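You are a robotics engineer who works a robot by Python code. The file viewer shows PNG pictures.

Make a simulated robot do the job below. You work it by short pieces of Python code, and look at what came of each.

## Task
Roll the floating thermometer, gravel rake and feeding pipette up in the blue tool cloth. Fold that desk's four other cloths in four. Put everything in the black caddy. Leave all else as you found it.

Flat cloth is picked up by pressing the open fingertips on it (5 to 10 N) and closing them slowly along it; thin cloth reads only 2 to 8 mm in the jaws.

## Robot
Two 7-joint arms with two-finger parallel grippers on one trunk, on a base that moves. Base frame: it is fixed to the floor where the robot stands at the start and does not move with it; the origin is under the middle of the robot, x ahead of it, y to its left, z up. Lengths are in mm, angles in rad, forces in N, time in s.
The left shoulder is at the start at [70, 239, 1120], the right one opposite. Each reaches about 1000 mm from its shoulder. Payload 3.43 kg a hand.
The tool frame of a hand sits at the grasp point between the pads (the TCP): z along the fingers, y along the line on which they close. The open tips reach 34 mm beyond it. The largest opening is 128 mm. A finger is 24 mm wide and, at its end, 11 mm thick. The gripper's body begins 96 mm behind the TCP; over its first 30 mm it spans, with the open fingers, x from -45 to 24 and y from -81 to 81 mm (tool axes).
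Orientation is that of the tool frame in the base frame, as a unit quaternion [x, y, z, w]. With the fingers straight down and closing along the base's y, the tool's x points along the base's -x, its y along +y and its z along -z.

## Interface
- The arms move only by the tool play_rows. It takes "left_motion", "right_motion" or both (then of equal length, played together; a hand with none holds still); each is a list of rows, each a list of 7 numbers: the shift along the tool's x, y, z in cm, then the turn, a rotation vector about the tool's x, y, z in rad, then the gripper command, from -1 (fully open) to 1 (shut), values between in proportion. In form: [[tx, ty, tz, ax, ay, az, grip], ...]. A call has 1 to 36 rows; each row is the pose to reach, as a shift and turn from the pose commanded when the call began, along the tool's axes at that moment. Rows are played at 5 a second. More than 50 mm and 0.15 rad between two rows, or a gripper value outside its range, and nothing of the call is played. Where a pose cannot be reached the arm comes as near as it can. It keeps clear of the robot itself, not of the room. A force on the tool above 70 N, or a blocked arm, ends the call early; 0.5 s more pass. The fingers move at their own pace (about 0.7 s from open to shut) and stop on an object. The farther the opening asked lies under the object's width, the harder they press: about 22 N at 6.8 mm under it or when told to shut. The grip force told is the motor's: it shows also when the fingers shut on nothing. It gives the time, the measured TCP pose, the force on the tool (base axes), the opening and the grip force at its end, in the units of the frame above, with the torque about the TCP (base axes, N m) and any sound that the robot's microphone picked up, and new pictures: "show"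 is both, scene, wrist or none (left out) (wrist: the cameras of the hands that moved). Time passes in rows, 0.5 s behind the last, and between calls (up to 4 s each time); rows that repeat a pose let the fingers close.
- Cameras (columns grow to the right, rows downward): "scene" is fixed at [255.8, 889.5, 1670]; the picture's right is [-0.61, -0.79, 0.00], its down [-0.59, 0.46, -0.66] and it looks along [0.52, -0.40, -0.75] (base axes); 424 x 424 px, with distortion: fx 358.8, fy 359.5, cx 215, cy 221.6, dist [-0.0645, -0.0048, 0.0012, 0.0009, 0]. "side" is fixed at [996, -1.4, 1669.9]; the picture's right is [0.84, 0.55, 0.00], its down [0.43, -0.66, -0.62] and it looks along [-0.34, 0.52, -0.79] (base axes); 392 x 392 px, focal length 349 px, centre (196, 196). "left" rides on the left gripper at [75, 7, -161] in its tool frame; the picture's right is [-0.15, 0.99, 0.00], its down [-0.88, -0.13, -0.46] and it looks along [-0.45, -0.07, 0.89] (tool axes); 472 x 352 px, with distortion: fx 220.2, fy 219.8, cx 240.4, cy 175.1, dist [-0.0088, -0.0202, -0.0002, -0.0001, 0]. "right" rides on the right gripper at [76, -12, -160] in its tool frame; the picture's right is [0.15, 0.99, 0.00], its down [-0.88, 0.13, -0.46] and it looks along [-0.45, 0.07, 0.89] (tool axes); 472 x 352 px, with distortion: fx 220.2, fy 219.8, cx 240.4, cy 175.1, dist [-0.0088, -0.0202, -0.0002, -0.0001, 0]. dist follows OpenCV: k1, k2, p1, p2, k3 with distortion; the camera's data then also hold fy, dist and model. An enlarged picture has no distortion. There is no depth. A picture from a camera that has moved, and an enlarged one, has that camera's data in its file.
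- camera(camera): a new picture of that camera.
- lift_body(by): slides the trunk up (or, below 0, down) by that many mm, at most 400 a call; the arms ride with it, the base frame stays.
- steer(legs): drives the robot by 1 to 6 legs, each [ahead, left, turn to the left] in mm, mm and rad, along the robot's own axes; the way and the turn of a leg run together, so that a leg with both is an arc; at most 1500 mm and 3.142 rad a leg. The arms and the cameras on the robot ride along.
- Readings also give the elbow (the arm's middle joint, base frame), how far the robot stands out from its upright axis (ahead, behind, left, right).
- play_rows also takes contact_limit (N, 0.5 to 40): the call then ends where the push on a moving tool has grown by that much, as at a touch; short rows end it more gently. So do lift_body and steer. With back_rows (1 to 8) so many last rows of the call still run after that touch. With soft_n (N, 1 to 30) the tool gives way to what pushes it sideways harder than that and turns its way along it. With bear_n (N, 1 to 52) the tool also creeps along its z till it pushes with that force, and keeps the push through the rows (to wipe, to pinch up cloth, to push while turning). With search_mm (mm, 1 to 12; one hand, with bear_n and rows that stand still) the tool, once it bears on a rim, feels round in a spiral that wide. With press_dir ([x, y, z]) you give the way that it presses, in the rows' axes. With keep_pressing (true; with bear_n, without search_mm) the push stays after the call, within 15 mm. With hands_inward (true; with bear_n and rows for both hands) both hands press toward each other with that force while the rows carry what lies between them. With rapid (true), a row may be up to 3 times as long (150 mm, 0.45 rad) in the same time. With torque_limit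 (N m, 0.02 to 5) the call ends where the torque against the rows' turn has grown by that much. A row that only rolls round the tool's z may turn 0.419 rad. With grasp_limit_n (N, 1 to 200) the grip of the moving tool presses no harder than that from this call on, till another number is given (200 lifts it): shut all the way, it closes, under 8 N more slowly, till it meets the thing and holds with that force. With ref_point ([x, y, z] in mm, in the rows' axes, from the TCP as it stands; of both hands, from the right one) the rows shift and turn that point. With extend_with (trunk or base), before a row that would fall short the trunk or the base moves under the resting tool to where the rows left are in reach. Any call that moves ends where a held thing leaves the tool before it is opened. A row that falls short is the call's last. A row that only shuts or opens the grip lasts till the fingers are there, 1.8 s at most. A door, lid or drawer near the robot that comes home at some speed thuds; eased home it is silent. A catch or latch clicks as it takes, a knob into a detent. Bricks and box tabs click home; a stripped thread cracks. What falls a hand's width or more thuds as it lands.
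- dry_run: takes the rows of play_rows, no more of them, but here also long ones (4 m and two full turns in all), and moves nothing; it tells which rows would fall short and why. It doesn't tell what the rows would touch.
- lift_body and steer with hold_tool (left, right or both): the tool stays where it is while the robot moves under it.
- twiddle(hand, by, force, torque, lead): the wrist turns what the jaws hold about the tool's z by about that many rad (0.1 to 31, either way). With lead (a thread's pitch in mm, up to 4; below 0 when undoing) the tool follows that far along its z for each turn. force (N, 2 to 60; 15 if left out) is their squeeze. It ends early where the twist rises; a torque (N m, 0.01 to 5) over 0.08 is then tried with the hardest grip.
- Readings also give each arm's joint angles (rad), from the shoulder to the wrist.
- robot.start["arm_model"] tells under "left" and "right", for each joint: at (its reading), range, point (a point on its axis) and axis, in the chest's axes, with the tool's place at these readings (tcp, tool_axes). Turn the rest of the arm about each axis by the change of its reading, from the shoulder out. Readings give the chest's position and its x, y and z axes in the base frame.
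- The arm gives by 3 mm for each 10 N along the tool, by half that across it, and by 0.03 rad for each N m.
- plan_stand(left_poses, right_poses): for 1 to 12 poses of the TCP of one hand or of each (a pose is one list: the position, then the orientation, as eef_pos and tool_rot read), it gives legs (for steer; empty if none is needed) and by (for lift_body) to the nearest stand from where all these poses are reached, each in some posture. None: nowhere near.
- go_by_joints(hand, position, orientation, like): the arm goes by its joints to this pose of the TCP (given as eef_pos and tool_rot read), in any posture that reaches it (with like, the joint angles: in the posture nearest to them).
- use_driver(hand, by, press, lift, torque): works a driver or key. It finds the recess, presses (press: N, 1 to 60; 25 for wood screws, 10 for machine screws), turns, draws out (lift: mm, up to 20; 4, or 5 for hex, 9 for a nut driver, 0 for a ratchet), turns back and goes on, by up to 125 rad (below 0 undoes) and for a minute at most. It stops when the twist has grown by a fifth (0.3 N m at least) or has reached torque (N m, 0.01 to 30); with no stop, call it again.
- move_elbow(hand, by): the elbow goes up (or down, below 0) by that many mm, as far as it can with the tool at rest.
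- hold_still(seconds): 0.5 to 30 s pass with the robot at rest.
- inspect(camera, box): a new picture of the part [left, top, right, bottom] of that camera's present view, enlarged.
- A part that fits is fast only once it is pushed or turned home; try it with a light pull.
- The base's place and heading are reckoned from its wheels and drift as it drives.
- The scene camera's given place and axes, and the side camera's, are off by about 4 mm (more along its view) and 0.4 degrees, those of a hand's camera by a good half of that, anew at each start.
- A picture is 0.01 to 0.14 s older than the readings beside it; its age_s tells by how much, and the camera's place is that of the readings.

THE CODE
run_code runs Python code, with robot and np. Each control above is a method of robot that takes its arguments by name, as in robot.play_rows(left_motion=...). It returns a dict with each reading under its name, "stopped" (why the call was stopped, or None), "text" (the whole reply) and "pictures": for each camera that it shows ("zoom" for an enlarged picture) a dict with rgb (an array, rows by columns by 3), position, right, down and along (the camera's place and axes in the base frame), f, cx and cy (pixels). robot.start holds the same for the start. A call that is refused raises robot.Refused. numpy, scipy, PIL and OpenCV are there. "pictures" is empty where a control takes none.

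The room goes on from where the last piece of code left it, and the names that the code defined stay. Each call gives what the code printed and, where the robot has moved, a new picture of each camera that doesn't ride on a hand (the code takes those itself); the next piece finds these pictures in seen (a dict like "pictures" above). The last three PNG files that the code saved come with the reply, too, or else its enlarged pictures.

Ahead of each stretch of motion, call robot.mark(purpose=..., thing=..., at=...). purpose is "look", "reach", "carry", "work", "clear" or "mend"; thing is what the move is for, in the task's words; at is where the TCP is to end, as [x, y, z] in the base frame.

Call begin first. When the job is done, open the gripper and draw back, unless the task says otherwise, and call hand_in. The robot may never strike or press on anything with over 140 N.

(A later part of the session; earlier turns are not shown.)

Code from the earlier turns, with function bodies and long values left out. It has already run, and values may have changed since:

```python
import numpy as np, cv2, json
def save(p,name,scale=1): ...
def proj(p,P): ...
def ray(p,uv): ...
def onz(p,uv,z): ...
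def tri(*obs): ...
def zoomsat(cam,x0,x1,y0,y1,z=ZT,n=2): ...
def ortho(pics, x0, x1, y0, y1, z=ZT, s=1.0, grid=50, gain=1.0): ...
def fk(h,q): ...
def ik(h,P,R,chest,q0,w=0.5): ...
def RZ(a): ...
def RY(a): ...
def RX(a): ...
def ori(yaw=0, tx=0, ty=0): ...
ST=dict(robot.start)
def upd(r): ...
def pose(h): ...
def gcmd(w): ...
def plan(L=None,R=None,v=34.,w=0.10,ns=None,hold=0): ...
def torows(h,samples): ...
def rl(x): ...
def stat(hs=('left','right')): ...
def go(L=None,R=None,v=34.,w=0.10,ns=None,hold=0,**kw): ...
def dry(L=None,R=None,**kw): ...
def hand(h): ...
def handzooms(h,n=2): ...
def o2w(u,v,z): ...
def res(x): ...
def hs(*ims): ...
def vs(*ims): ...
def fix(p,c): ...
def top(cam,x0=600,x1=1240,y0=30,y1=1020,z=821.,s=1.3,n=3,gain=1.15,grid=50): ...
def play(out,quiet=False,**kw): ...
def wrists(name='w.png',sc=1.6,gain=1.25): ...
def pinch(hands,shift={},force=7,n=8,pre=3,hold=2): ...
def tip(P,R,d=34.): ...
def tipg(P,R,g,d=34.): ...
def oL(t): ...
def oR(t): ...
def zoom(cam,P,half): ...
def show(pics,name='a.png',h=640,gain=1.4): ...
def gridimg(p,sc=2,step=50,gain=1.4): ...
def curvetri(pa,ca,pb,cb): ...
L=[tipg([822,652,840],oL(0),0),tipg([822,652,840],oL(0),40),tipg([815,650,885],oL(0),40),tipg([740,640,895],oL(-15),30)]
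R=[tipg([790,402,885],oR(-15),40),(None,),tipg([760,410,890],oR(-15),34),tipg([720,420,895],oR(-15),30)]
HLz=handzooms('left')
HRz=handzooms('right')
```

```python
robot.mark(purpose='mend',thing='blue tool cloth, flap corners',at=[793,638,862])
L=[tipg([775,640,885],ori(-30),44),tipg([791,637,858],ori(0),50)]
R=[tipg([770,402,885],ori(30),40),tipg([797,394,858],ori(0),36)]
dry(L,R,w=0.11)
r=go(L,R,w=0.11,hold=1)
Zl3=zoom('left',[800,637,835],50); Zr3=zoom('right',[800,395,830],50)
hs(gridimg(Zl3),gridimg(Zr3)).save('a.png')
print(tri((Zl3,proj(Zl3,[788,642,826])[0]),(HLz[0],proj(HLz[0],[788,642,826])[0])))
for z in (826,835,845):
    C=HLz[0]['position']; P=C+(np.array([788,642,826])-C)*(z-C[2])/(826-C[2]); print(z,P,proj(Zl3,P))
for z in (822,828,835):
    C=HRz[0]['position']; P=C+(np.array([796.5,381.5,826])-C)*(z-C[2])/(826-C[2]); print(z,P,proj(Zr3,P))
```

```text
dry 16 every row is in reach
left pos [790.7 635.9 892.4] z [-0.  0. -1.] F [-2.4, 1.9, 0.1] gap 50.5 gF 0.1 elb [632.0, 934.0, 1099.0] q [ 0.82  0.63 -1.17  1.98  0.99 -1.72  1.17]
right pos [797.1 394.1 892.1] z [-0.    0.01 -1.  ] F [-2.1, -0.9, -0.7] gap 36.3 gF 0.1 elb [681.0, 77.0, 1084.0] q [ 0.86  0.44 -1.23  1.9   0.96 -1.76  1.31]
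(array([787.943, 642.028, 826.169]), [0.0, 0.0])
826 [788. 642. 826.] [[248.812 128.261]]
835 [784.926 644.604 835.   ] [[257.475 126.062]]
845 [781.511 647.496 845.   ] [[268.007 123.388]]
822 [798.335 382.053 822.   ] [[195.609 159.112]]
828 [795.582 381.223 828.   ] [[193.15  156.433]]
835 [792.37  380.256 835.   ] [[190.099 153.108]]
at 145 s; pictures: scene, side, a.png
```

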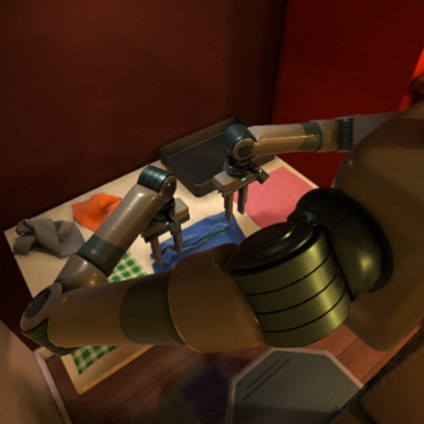

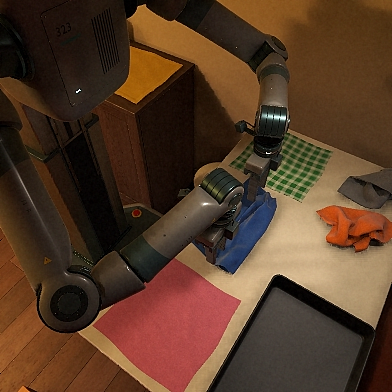

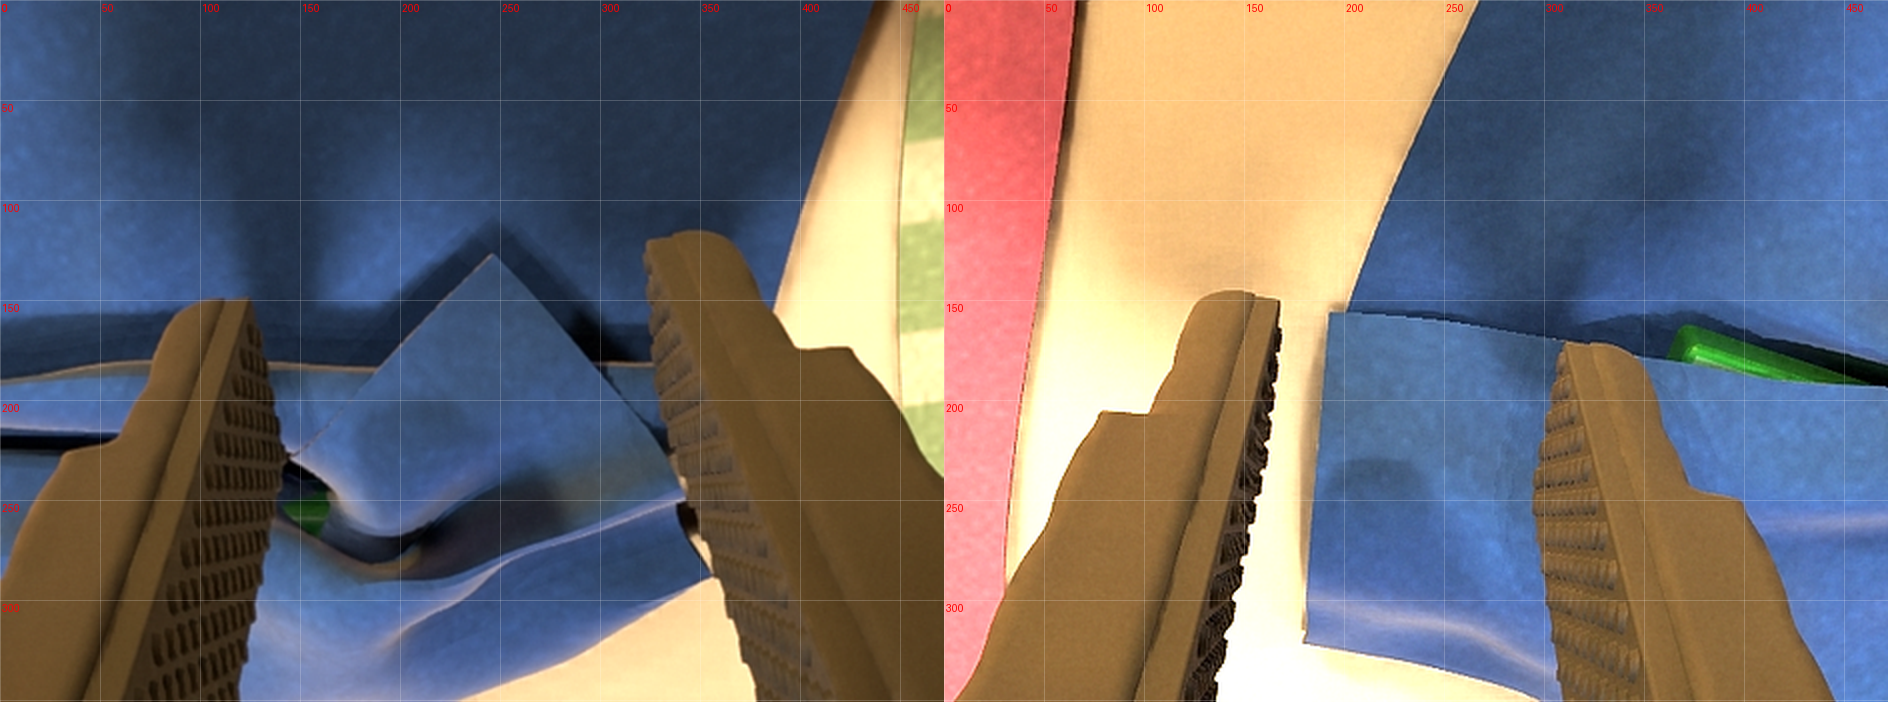

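```python
L=[tipg([790.5,641,823.3],ori(0),40),(None,None,0)]
R=[tipg([799,393,824],ori(0),34),(None,None,0)]
r=go(L,R,ns=[4,1],hold=2)
if not r['stopped']:
    r=go([tipg([797,645,850],ori(0),0)],[tipg([804,392,850],ori(0),0)],v=10)
wrists()
show([zoom('left',[810,620,840],80),zoom('right',[810,410,840],80)],'b.png',600,gain=1.5)
```

```text
left pos [790.9 641.3 856.5] z [ 0.   -0.01 -1.  ] F [-2.5, 1.4, 0.5] gap 1.9 gF 21.6 elb [619.0, 936.0, 1086.0] q [ 0.77  0.63 -1.18  1.93  0.94 -1.65  1.13]
right pos [798.8 392.5 857.7] z [ 0. -0. -1.] F [-2.2, 0.0, 0.0] gap 2.2 gF 22.3 elb [672.0, 78.0, 1072.0] q [ 0.82  0.43 -1.25  1.85  0.91 -1.7   1.27]
left pos [796.7 644.5 884.3] z [ 0.01  0.   -1.  ] F [-2.8, 1.9, -0.3] gap 1.9 gF 21.9 elb [627.0, 938.0, 1097.0] q [ 0.81  0.64 -1.16  1.96  0.98 -1.7   1.14]
right pos [804.2 392.6 884.2] z [-0. -0. -1.] F [-2.0, -1.4, -1.1] gap 2.2 gF 21.6 elb [680.0, 79.0, 1082.0] q [ 0.85  0.43 -1.23  1.87  0.95 -1.75  1.29]
at 148 s; pictures: scene, side, w.png, b.png
```

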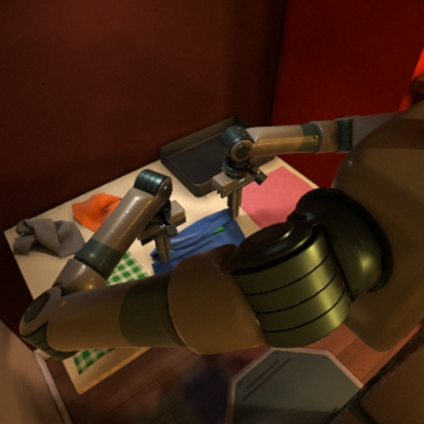

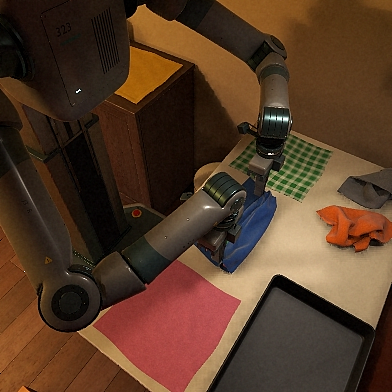

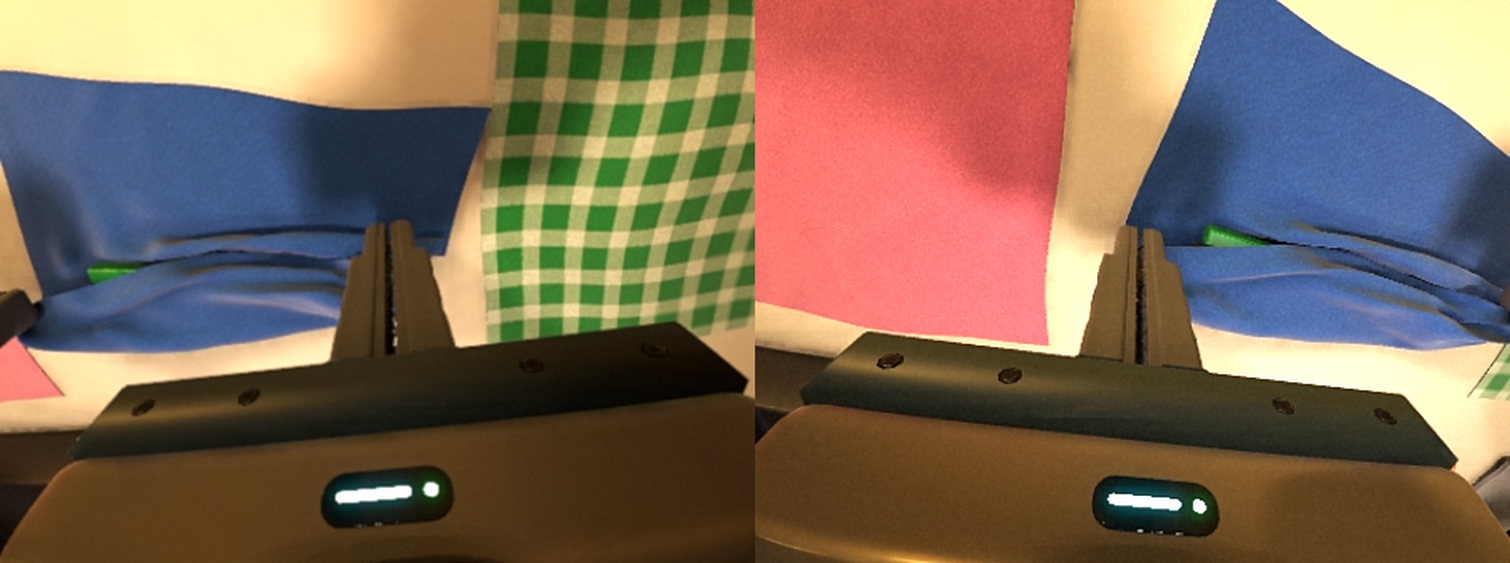

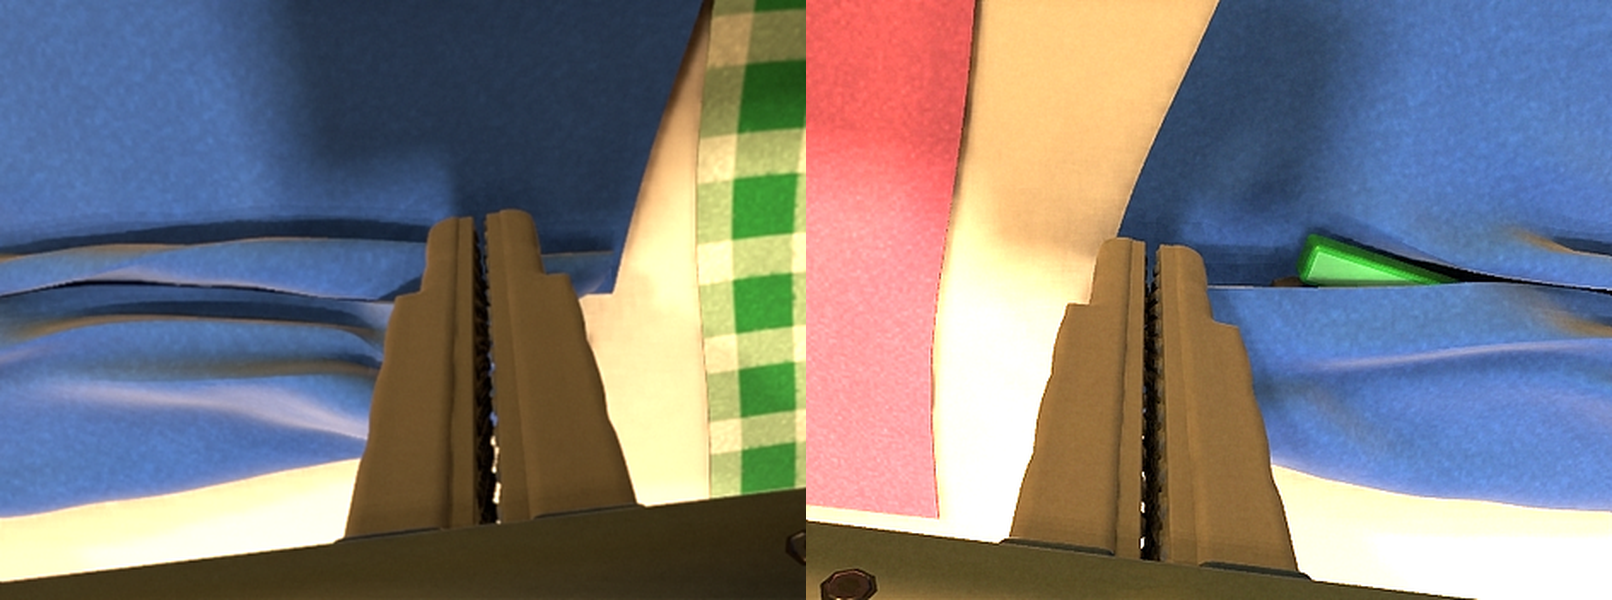

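```python
r=go([tipg([820,656,878],ori(0),0),tipg([865,659,885],ori(0),0)],[tipg([822,387,878],ori(0),0),tipg([862,385,885],ori(0),0)],v=10)
wrists()
show([zoom('left',[830,580,840],80),zoom('right',[830,460,840],80)],'b.png',600,gain=1.5)
```

```text
left pos [864.9 657.9 919. ] z [-0.01 -0.   -1.  ] F [-3.5, -2.5, -0.2] gap 1.9 gF 21.9 elb [658.0, 926.0, 1124.0] q [ 0.91  0.6  -1.11  1.79  1.06 -1.72  1.  ]
right pos [861.7 386.4 919.8] z [ 0.    0.01 -1.  ] F [-2.0, 3.0, -0.8] gap 2.2 gF 21.9 elb [705.0, 87.0, 1110.0] q [ 0.94  0.41 -1.17  1.75  1.02 -1.76  1.18]
at 151 s; pictures: scene, side, w.png, b.png
```

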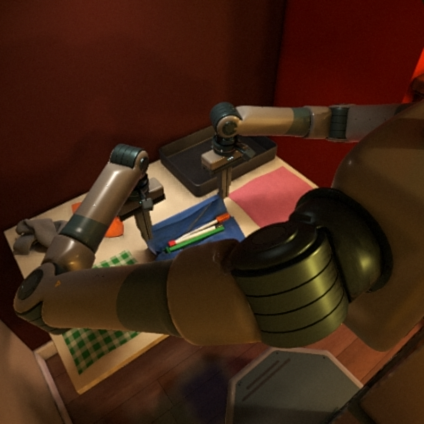

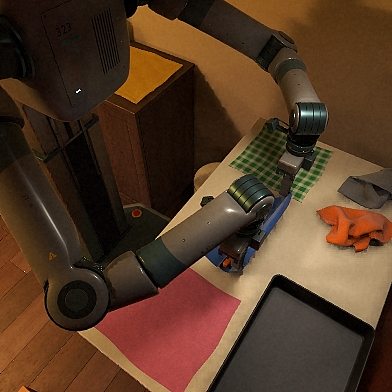

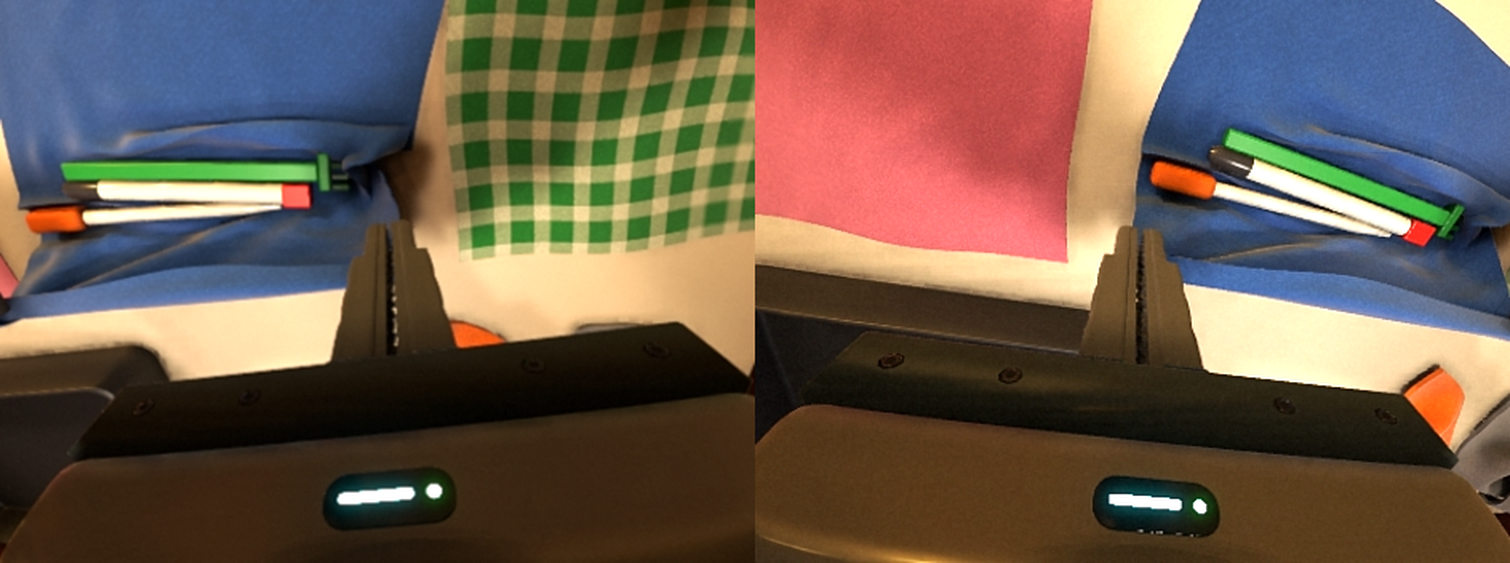

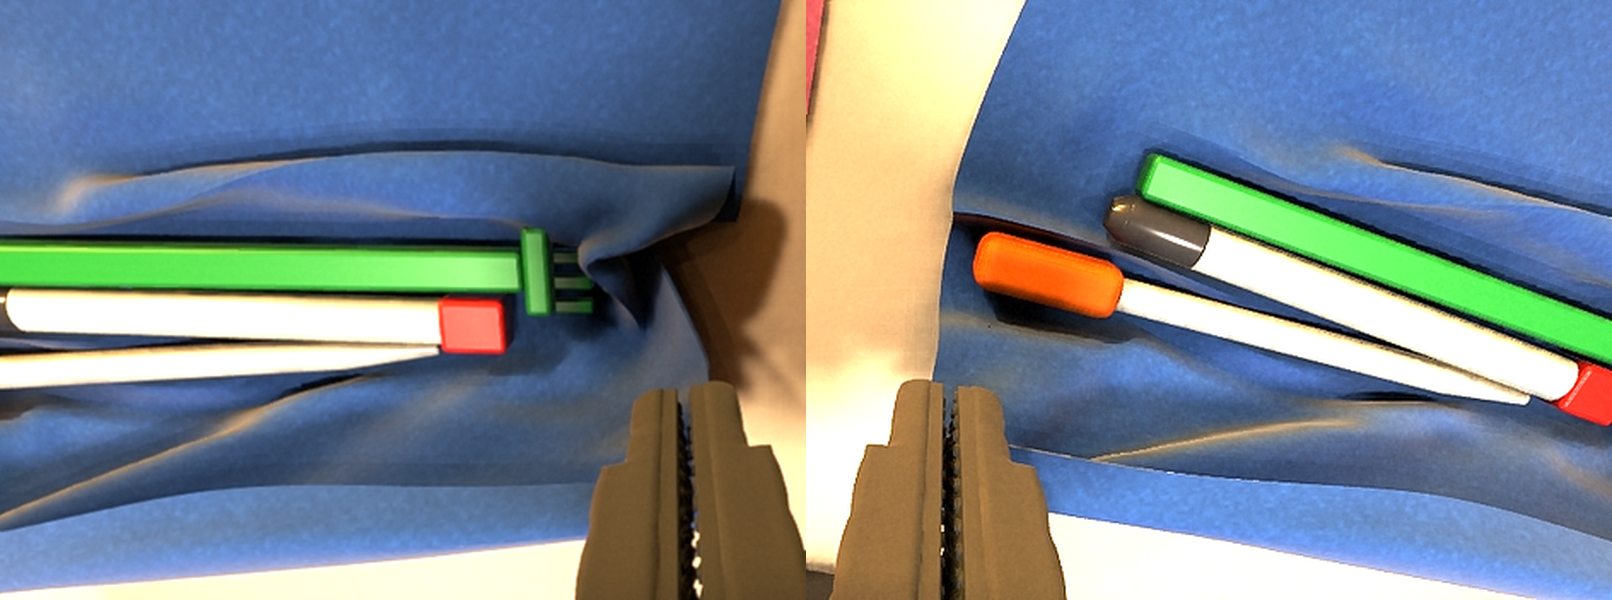

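```python
HRz=handzooms('right'); ortho(HRz,720,920,340,680,830,3,gain=1.3).save('a.png')
L=[tipg([905,656,862],ori(0),0),tipg([938,656,828],ori(0),0)]
R=[tipg([902,387,862],ori(0),0),tipg([930,388,826],ori(0),0)]
r=go(L,R,v=14)
r=go(R=[(None,None,30),tipg([925,390,865],ori(5),32),tipg([850,405,880],ori(80),36)],ns=[2,3,0],w=0.12)
HRz=handzooms('right'); ortho(HRz,720,980,340,600,830,3,gain=1.3).save('b.png')
wrists()
```

```text
left pos [938.3 656.3 862.9] z [-0.  0. -1.] F [-3.3, -1.1, 0.3] gap 1.9 gF 21.9 elb [683.0, 882.0, 1118.0] q [ 0.94  0.49 -1.16  1.44  1.02 -1.57  0.81]
right pos [930.3 387.3 859.8] z [ 0.  0. -1.] F [-2.9, 1.5, 0.0] gap 2.2 gF 22.4 elb [715.0, 121.0, 1108.0] q [ 0.96  0.32 -1.21  1.41  0.97 -1.59  0.98]
right pos [850.  404.1 912.8] z [ 0.   -0.01 -1.  ] F [0.2, 0.0, -0.2] gap 35.3 gF 0.2 elb [730.1, 87.0, 1153.0] q [ 1.08  0.41 -1.41  1.76  1.12 -1.62 -0.08]
at 158 s; pictures: scene, side, a.png, b.png, w.png
```

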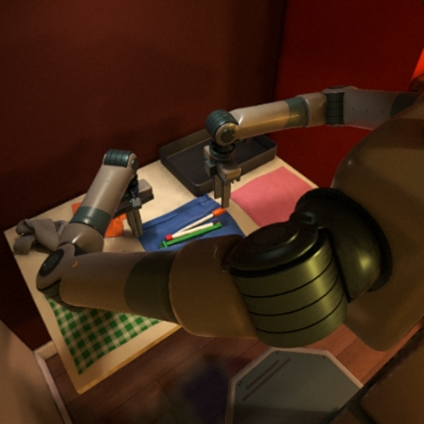

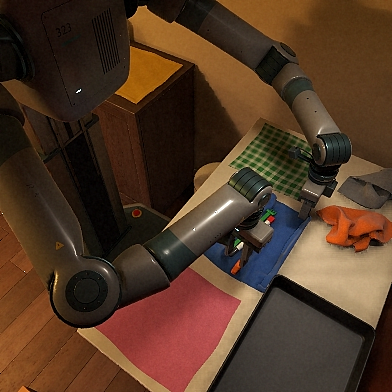

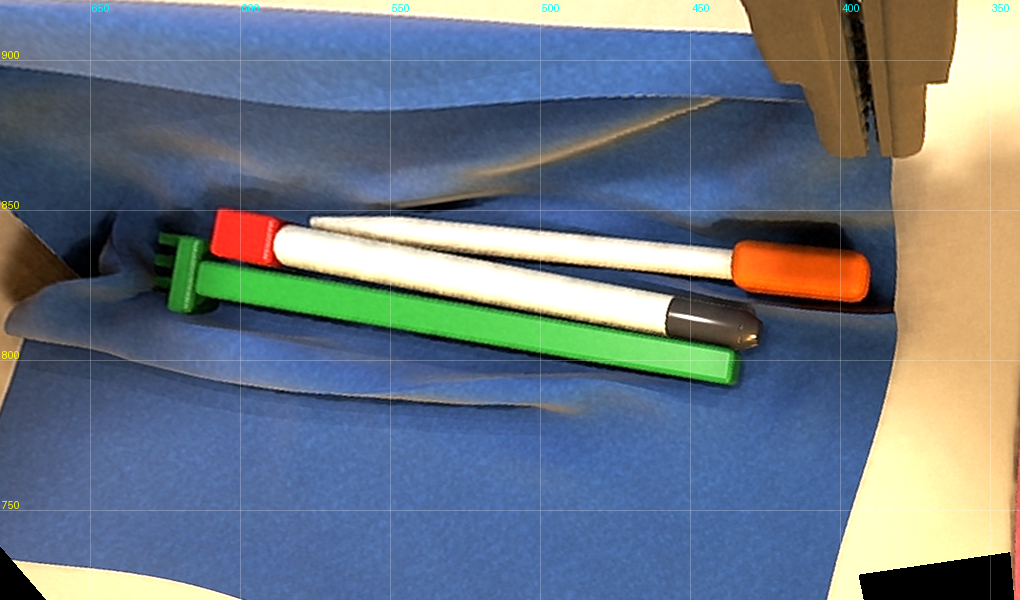

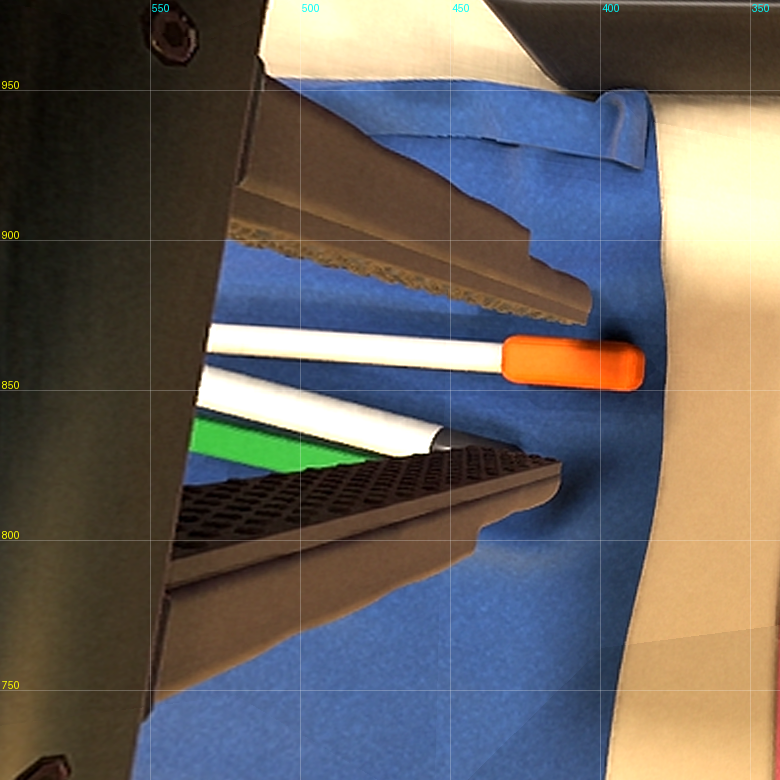

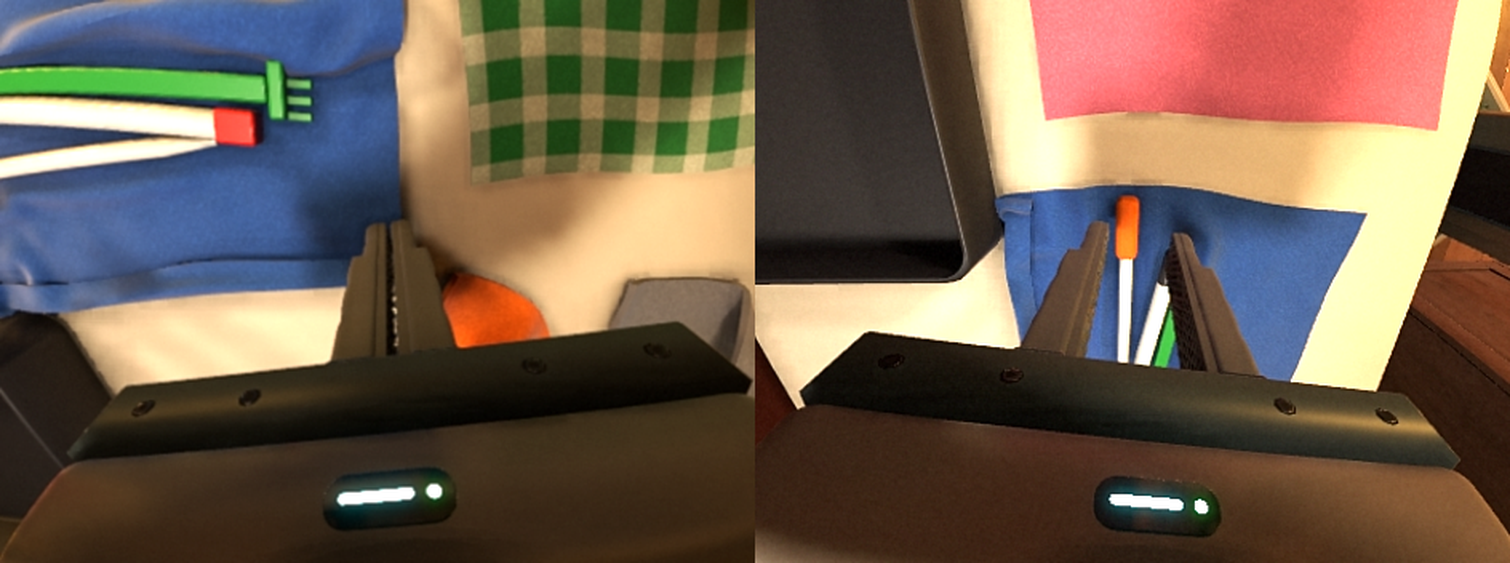

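```python
HLz=handzooms('left'); ortho(HLz,760,980,440,740,829,3,gain=1.2).save('a.png')
robot.mark(purpose='mend',thing='feeding pipette',at=[860,412,859])
r=go(R=[tipg([860,412,845],ori(87),34),tipg([860,412,824.5],ori(87),32),(None,None,0)],ns=[3,3,1],hold=2)
```

```text
right pos [859.6 411.8 859.3] z [-0.  0. -1.] F [0.1, 0.1, -0.1] gap 14.9 gF 22.3 elb [724.0, 101.0, 1132.0] q [ 1.03  0.38 -1.45  1.64  1.07 -1.51 -0.26]
at 160 s; pictures: scene, side, a.png
```

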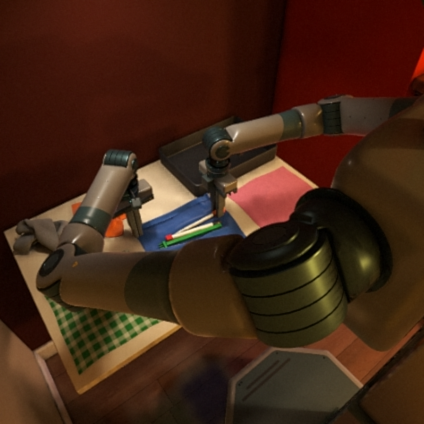

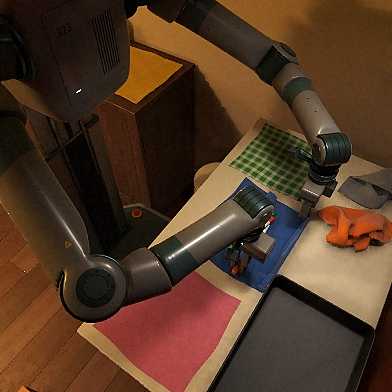

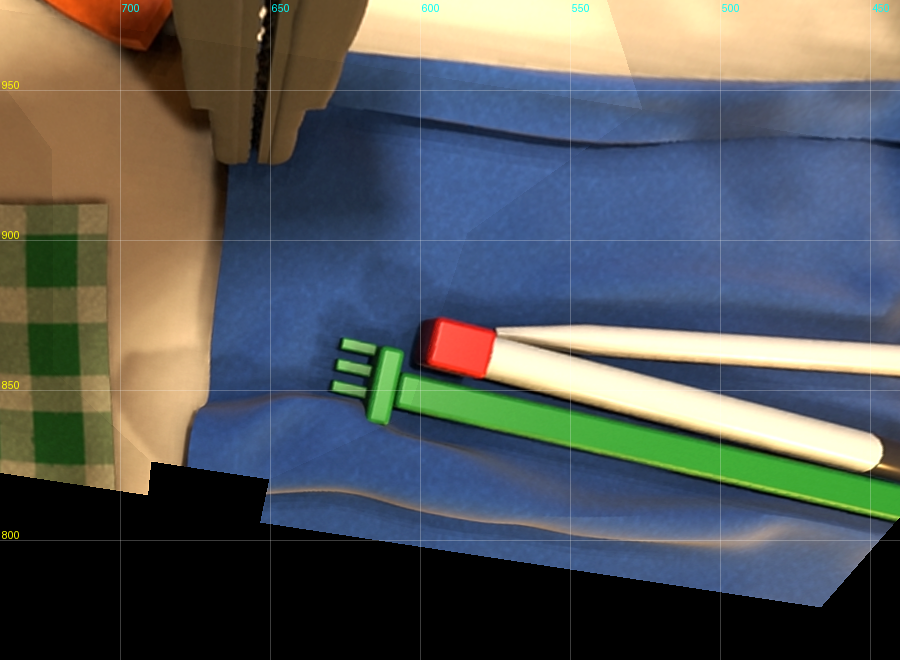

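```python
r=go(R=[tipg([863,414,840],ori(86),0),tipg([868,450,840],ori(85.5),0),tipg([868,452,825.5],ori(85.5),0),(None,None,24)],ns=[2,3,2,2])
r=go(R=[tipg([868,452,846],ori(85.5),24),tipg([838,456,846],ori(85.5),84),tipg([838,456,824],ori(85.5),84),tipg([856,456,824],ori(85.5),48)],ns=[2,3,3,5],hold=1)
HRz=handzooms('right'); HLz=handzooms('left'); hs(ortho(HLz,760,980,500,740,829,3,gain=1.2),ortho(HRz,760,980,340,580,829,3,gain=1.2)).save('a.png')
```

```text
right pos [868.  452.4 858.9] z [ 0.  0. -1.] F [0.1, -0.1, 0.5] gap 24.2 gF 0.1 elb [735.0, 140.0, 1131.0] q [ 1.05  0.29 -1.46  1.55  1.07 -1.51 -0.23]
right pos [855.9 456.2 858.5] z [-0.  0. -1.] F [-0.6, -0.2, -0.6] gap 46.2 gF 0.1 elb [732.0, 140.0, 1126.0] q [ 1.03  0.29 -1.46  1.58  1.05 -1.53 -0.2 ]
at 166 s; pictures: scene, side, a.png
```

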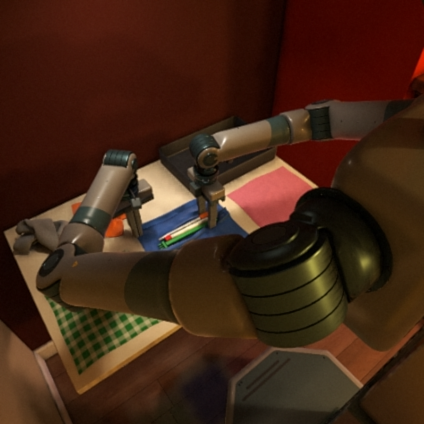

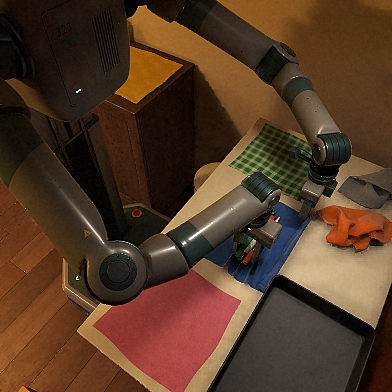

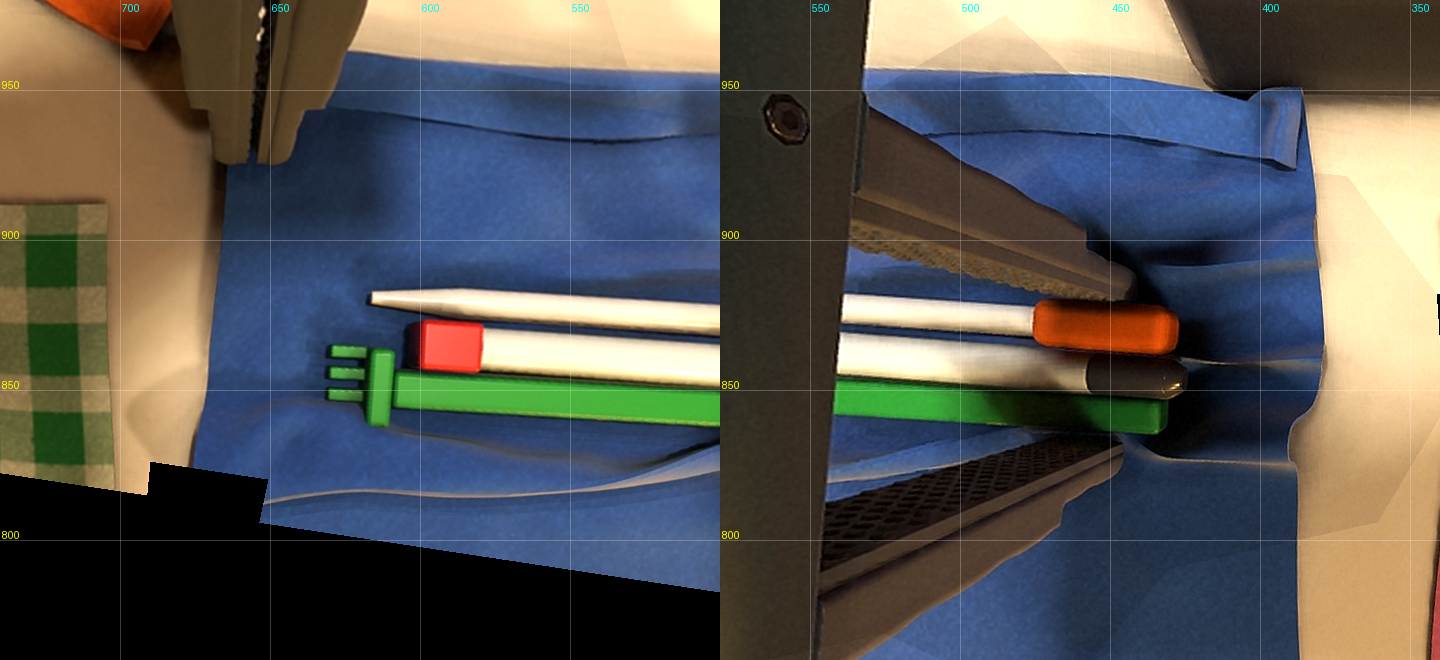

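```python
robot.mark(purpose='reach',thing='blue tool cloth, flap corner',at=[932,394,858])
r=go(R=[tipg([856,456,825],ori(85.5),56),tipg([858,452,862],ori(80),56),tipg([925,396,862],ori(0),32),tipg([931,394,845],ori(0),32)],ns=[1,2,0,2],w=0.12)
show([zoom('right',[930,395,828],45),zoom('side',[930,395,830],20)],'a.png',600,gain=1.5)
```

```text
right pos [930.5 394.6 880.1] z [-0.   -0.01 -1.  ] F [-2.3, -1.1, -1.0] gap 31.9 gF 0.0 elb [720.0, 127.0, 1112.0] q [ 0.97  0.31 -1.18  1.43  0.98 -1.65  0.99]
at 171 s; pictures: scene, side, a.png
```

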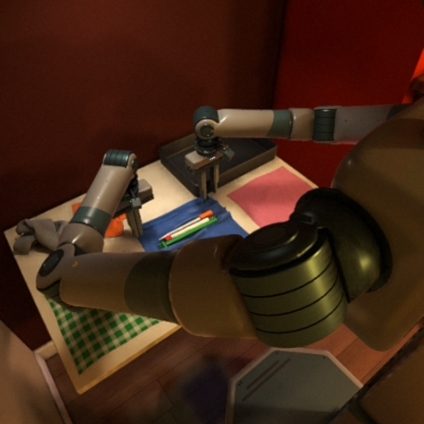

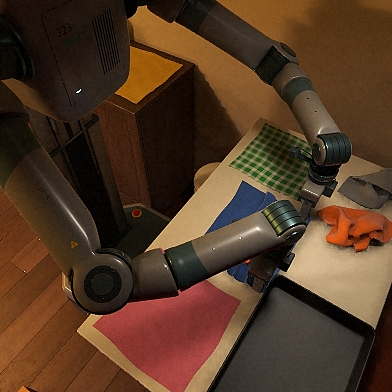

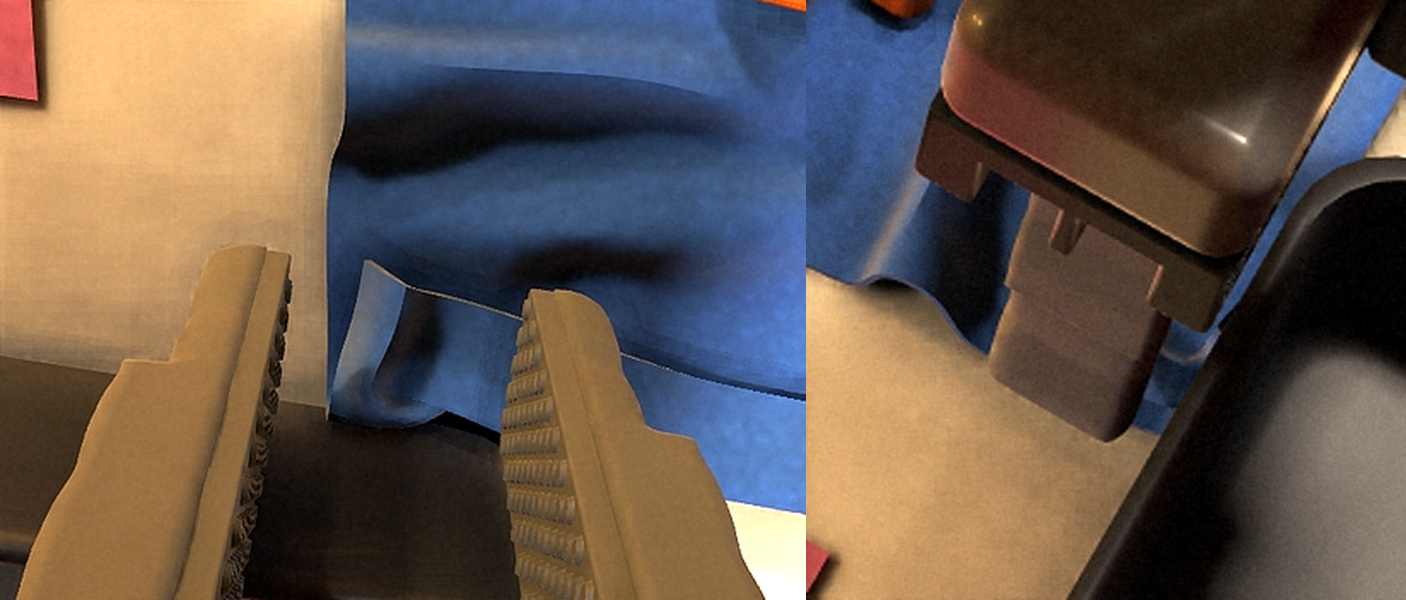

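```python
r=go(R=[tipg([933,394,824.5],ori(0),30),(None,None,0)],ns=[3,1],hold=2)
robot.mark(purpose='work',thing='blue tool cloth, fold the flap over the tools',at=[826,656,866])
L=[tipg([926,656,862],ori(0),0),tipg([884,657,884],ori(0),0),tipg([846,658,866],ori(0),0),tipg([826,659,838],ori(0),0)]
R=[tipg([920,392,860],ori(0),0),tipg([878,392,884],ori(0),0),tipg([840,393,866],ori(0),0),tipg([820,394,838],ori(0),0)]
if not r['stopped'] and ST['right_finger_gap']>1: r=go(L,R,v=14)
wrists()
HRz=handzooms('right'); HLz=handzooms('left'); hs(ortho(HLz,680,940,480,740,829,2.8,gain=1.3),ortho(HRz,680,940,340,600,829,2.8,gain=1.3)).save('a.png')
```

```text
right pos [933.1 394.5 858.3] z [ 0.01 -0.01 -1.  ] F [-2.0, -0.9, -0.8] gap 2.5 gF 22.3 elb [716.0, 131.0, 1104.0] q [ 0.95  0.3  -1.19  1.39  0.95 -1.61  0.98]
left pos [825.8 659.  871.8] z [ 0.  0. -1.] F [-2.8, 0.8, 0.3] gap 1.9 gF 21.7 elb [631.0, 938.0, 1101.0] q [ 0.82  0.64 -1.16  1.86  0.98 -1.65  1.06]
right pos [820.6 393.6 872. ] z [-0.  0. -1.] F [-1.9, -0.3, -0.2] gap 2.5 gF 21.9 elb [680.0, 85.0, 1077.0] q [ 0.84  0.41 -1.21  1.8   0.93 -1.72  1.23]
at 178 s; pictures: scene, side, w.png, a.png
```

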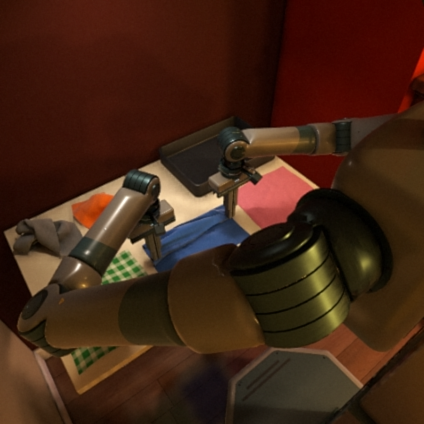

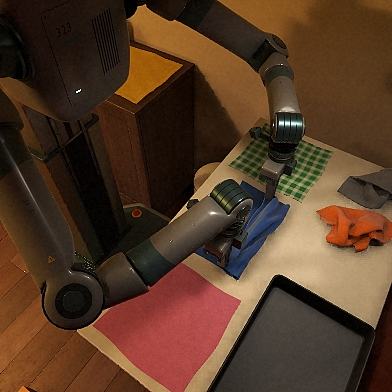

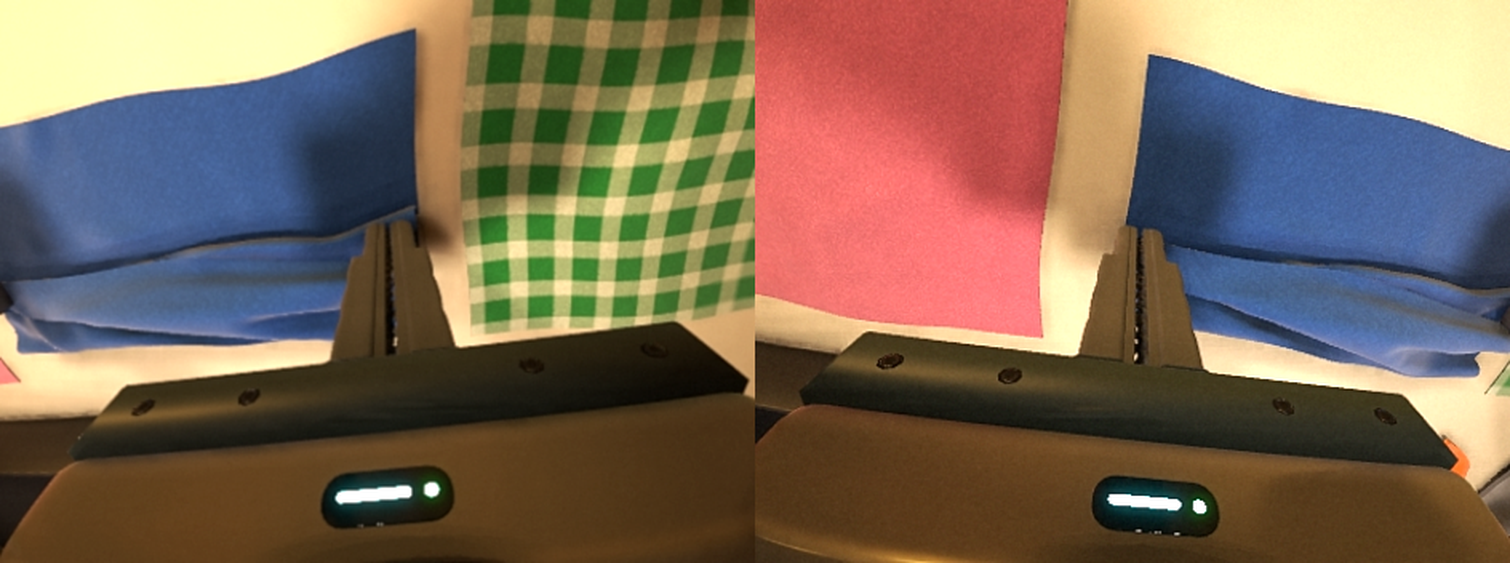

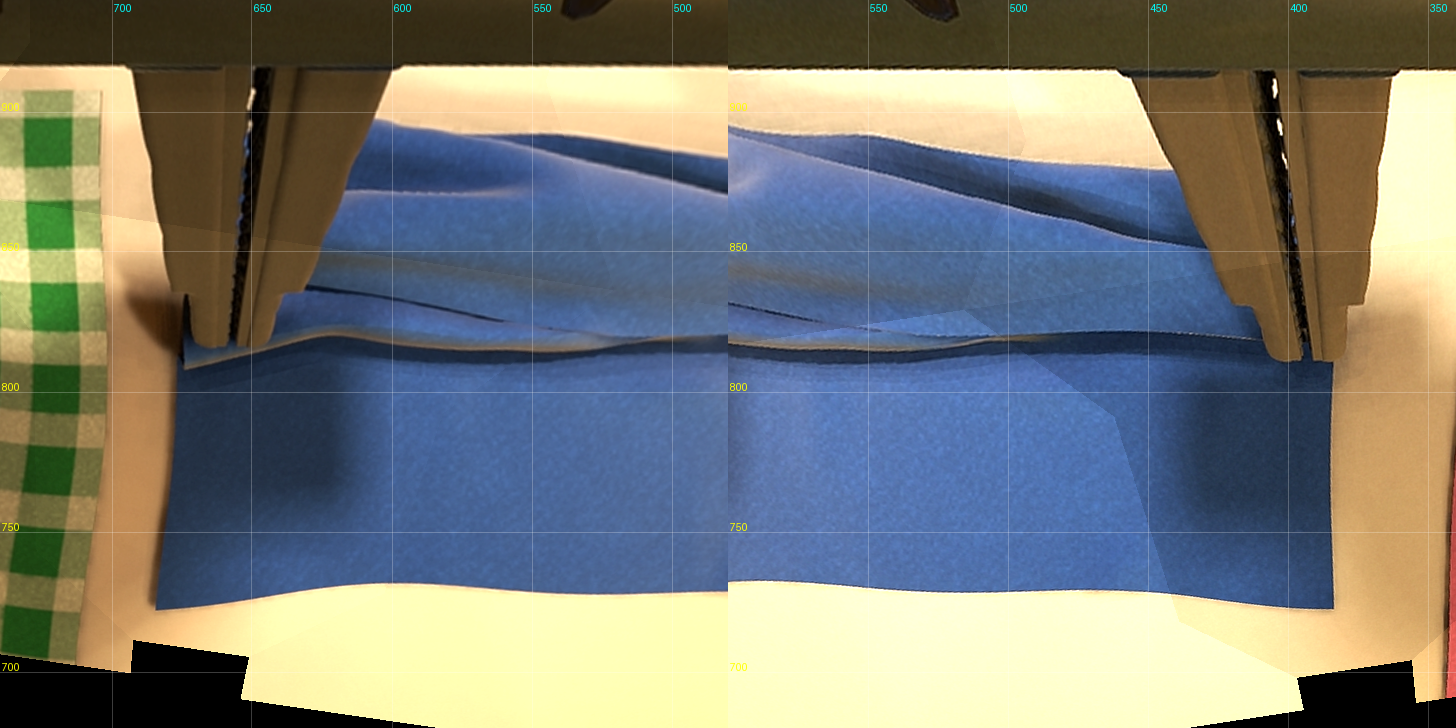

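```python
r=go([tipg([820,659,834],ori(0),0),(None,None,22)],[tipg([819,394,833],ori(0),0),(None,None,22)],ns=[1,2],quiet=True)
robot.mark(purpose='reach',thing='blue tool cloth, near corners',at=[720,662,855])
def low(P,R,g):
    # place the lowest edge of the leaning fingertips (24 wide) at P
    x=R[:,0]; s_=-np.sign(x[2]) if abs(x[2])>0.02 else 0.
    return (np.array(P,float)-34*R[:,2]-s_*12*x,R,g)
L=[tipg([815,659,866],ori(0),22),low([752,661,860],ori(0,-28),30),low([737,662,828],ori(0,-35),30)]
R=[tipg([814,394,866],ori(0),22),low([752,404,860],ori(0,-28),30),low([737,406,828],ori(0,-35),30)]
dry(L,R,v=20)
r=go(L,R,v=20)
HRz=handzooms('right'); HLz=handzooms('left'); hs(ortho(HLz,680,940,480,740,822,2.8,gain=1.3),ortho(HRz,680,940,340,600,822,2.8,gain=1.3)).save('a.png')
top('side',620,940,340,740,z=826,s=2.5,n=2,gain=1.4).save('b.png')
```

```text
dry 9 every row is in reach
left pos [728.2 661.3 863. ] z [ 0.57  0.   -0.82] F [-2.9, 2.2, 0.6] gap 29.8 gF 0.0 elb [519.0, 991.0, 1062.0] q [ 0.51  0.8  -1.36  2.35  0.05 -1.54  1.41]
right pos [727.  405.8 861.4] z [ 0.58  0.   -0.82] F [-3.3, -1.1, -1.1] gap 30.4 gF 0.0 elb [615.0, 69.0, 1024.0] q [ 0.66  0.45 -1.57  2.24  0.04 -1.79  1.59]
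at 188 s; pictures: scene, side, a.png, b.png
```

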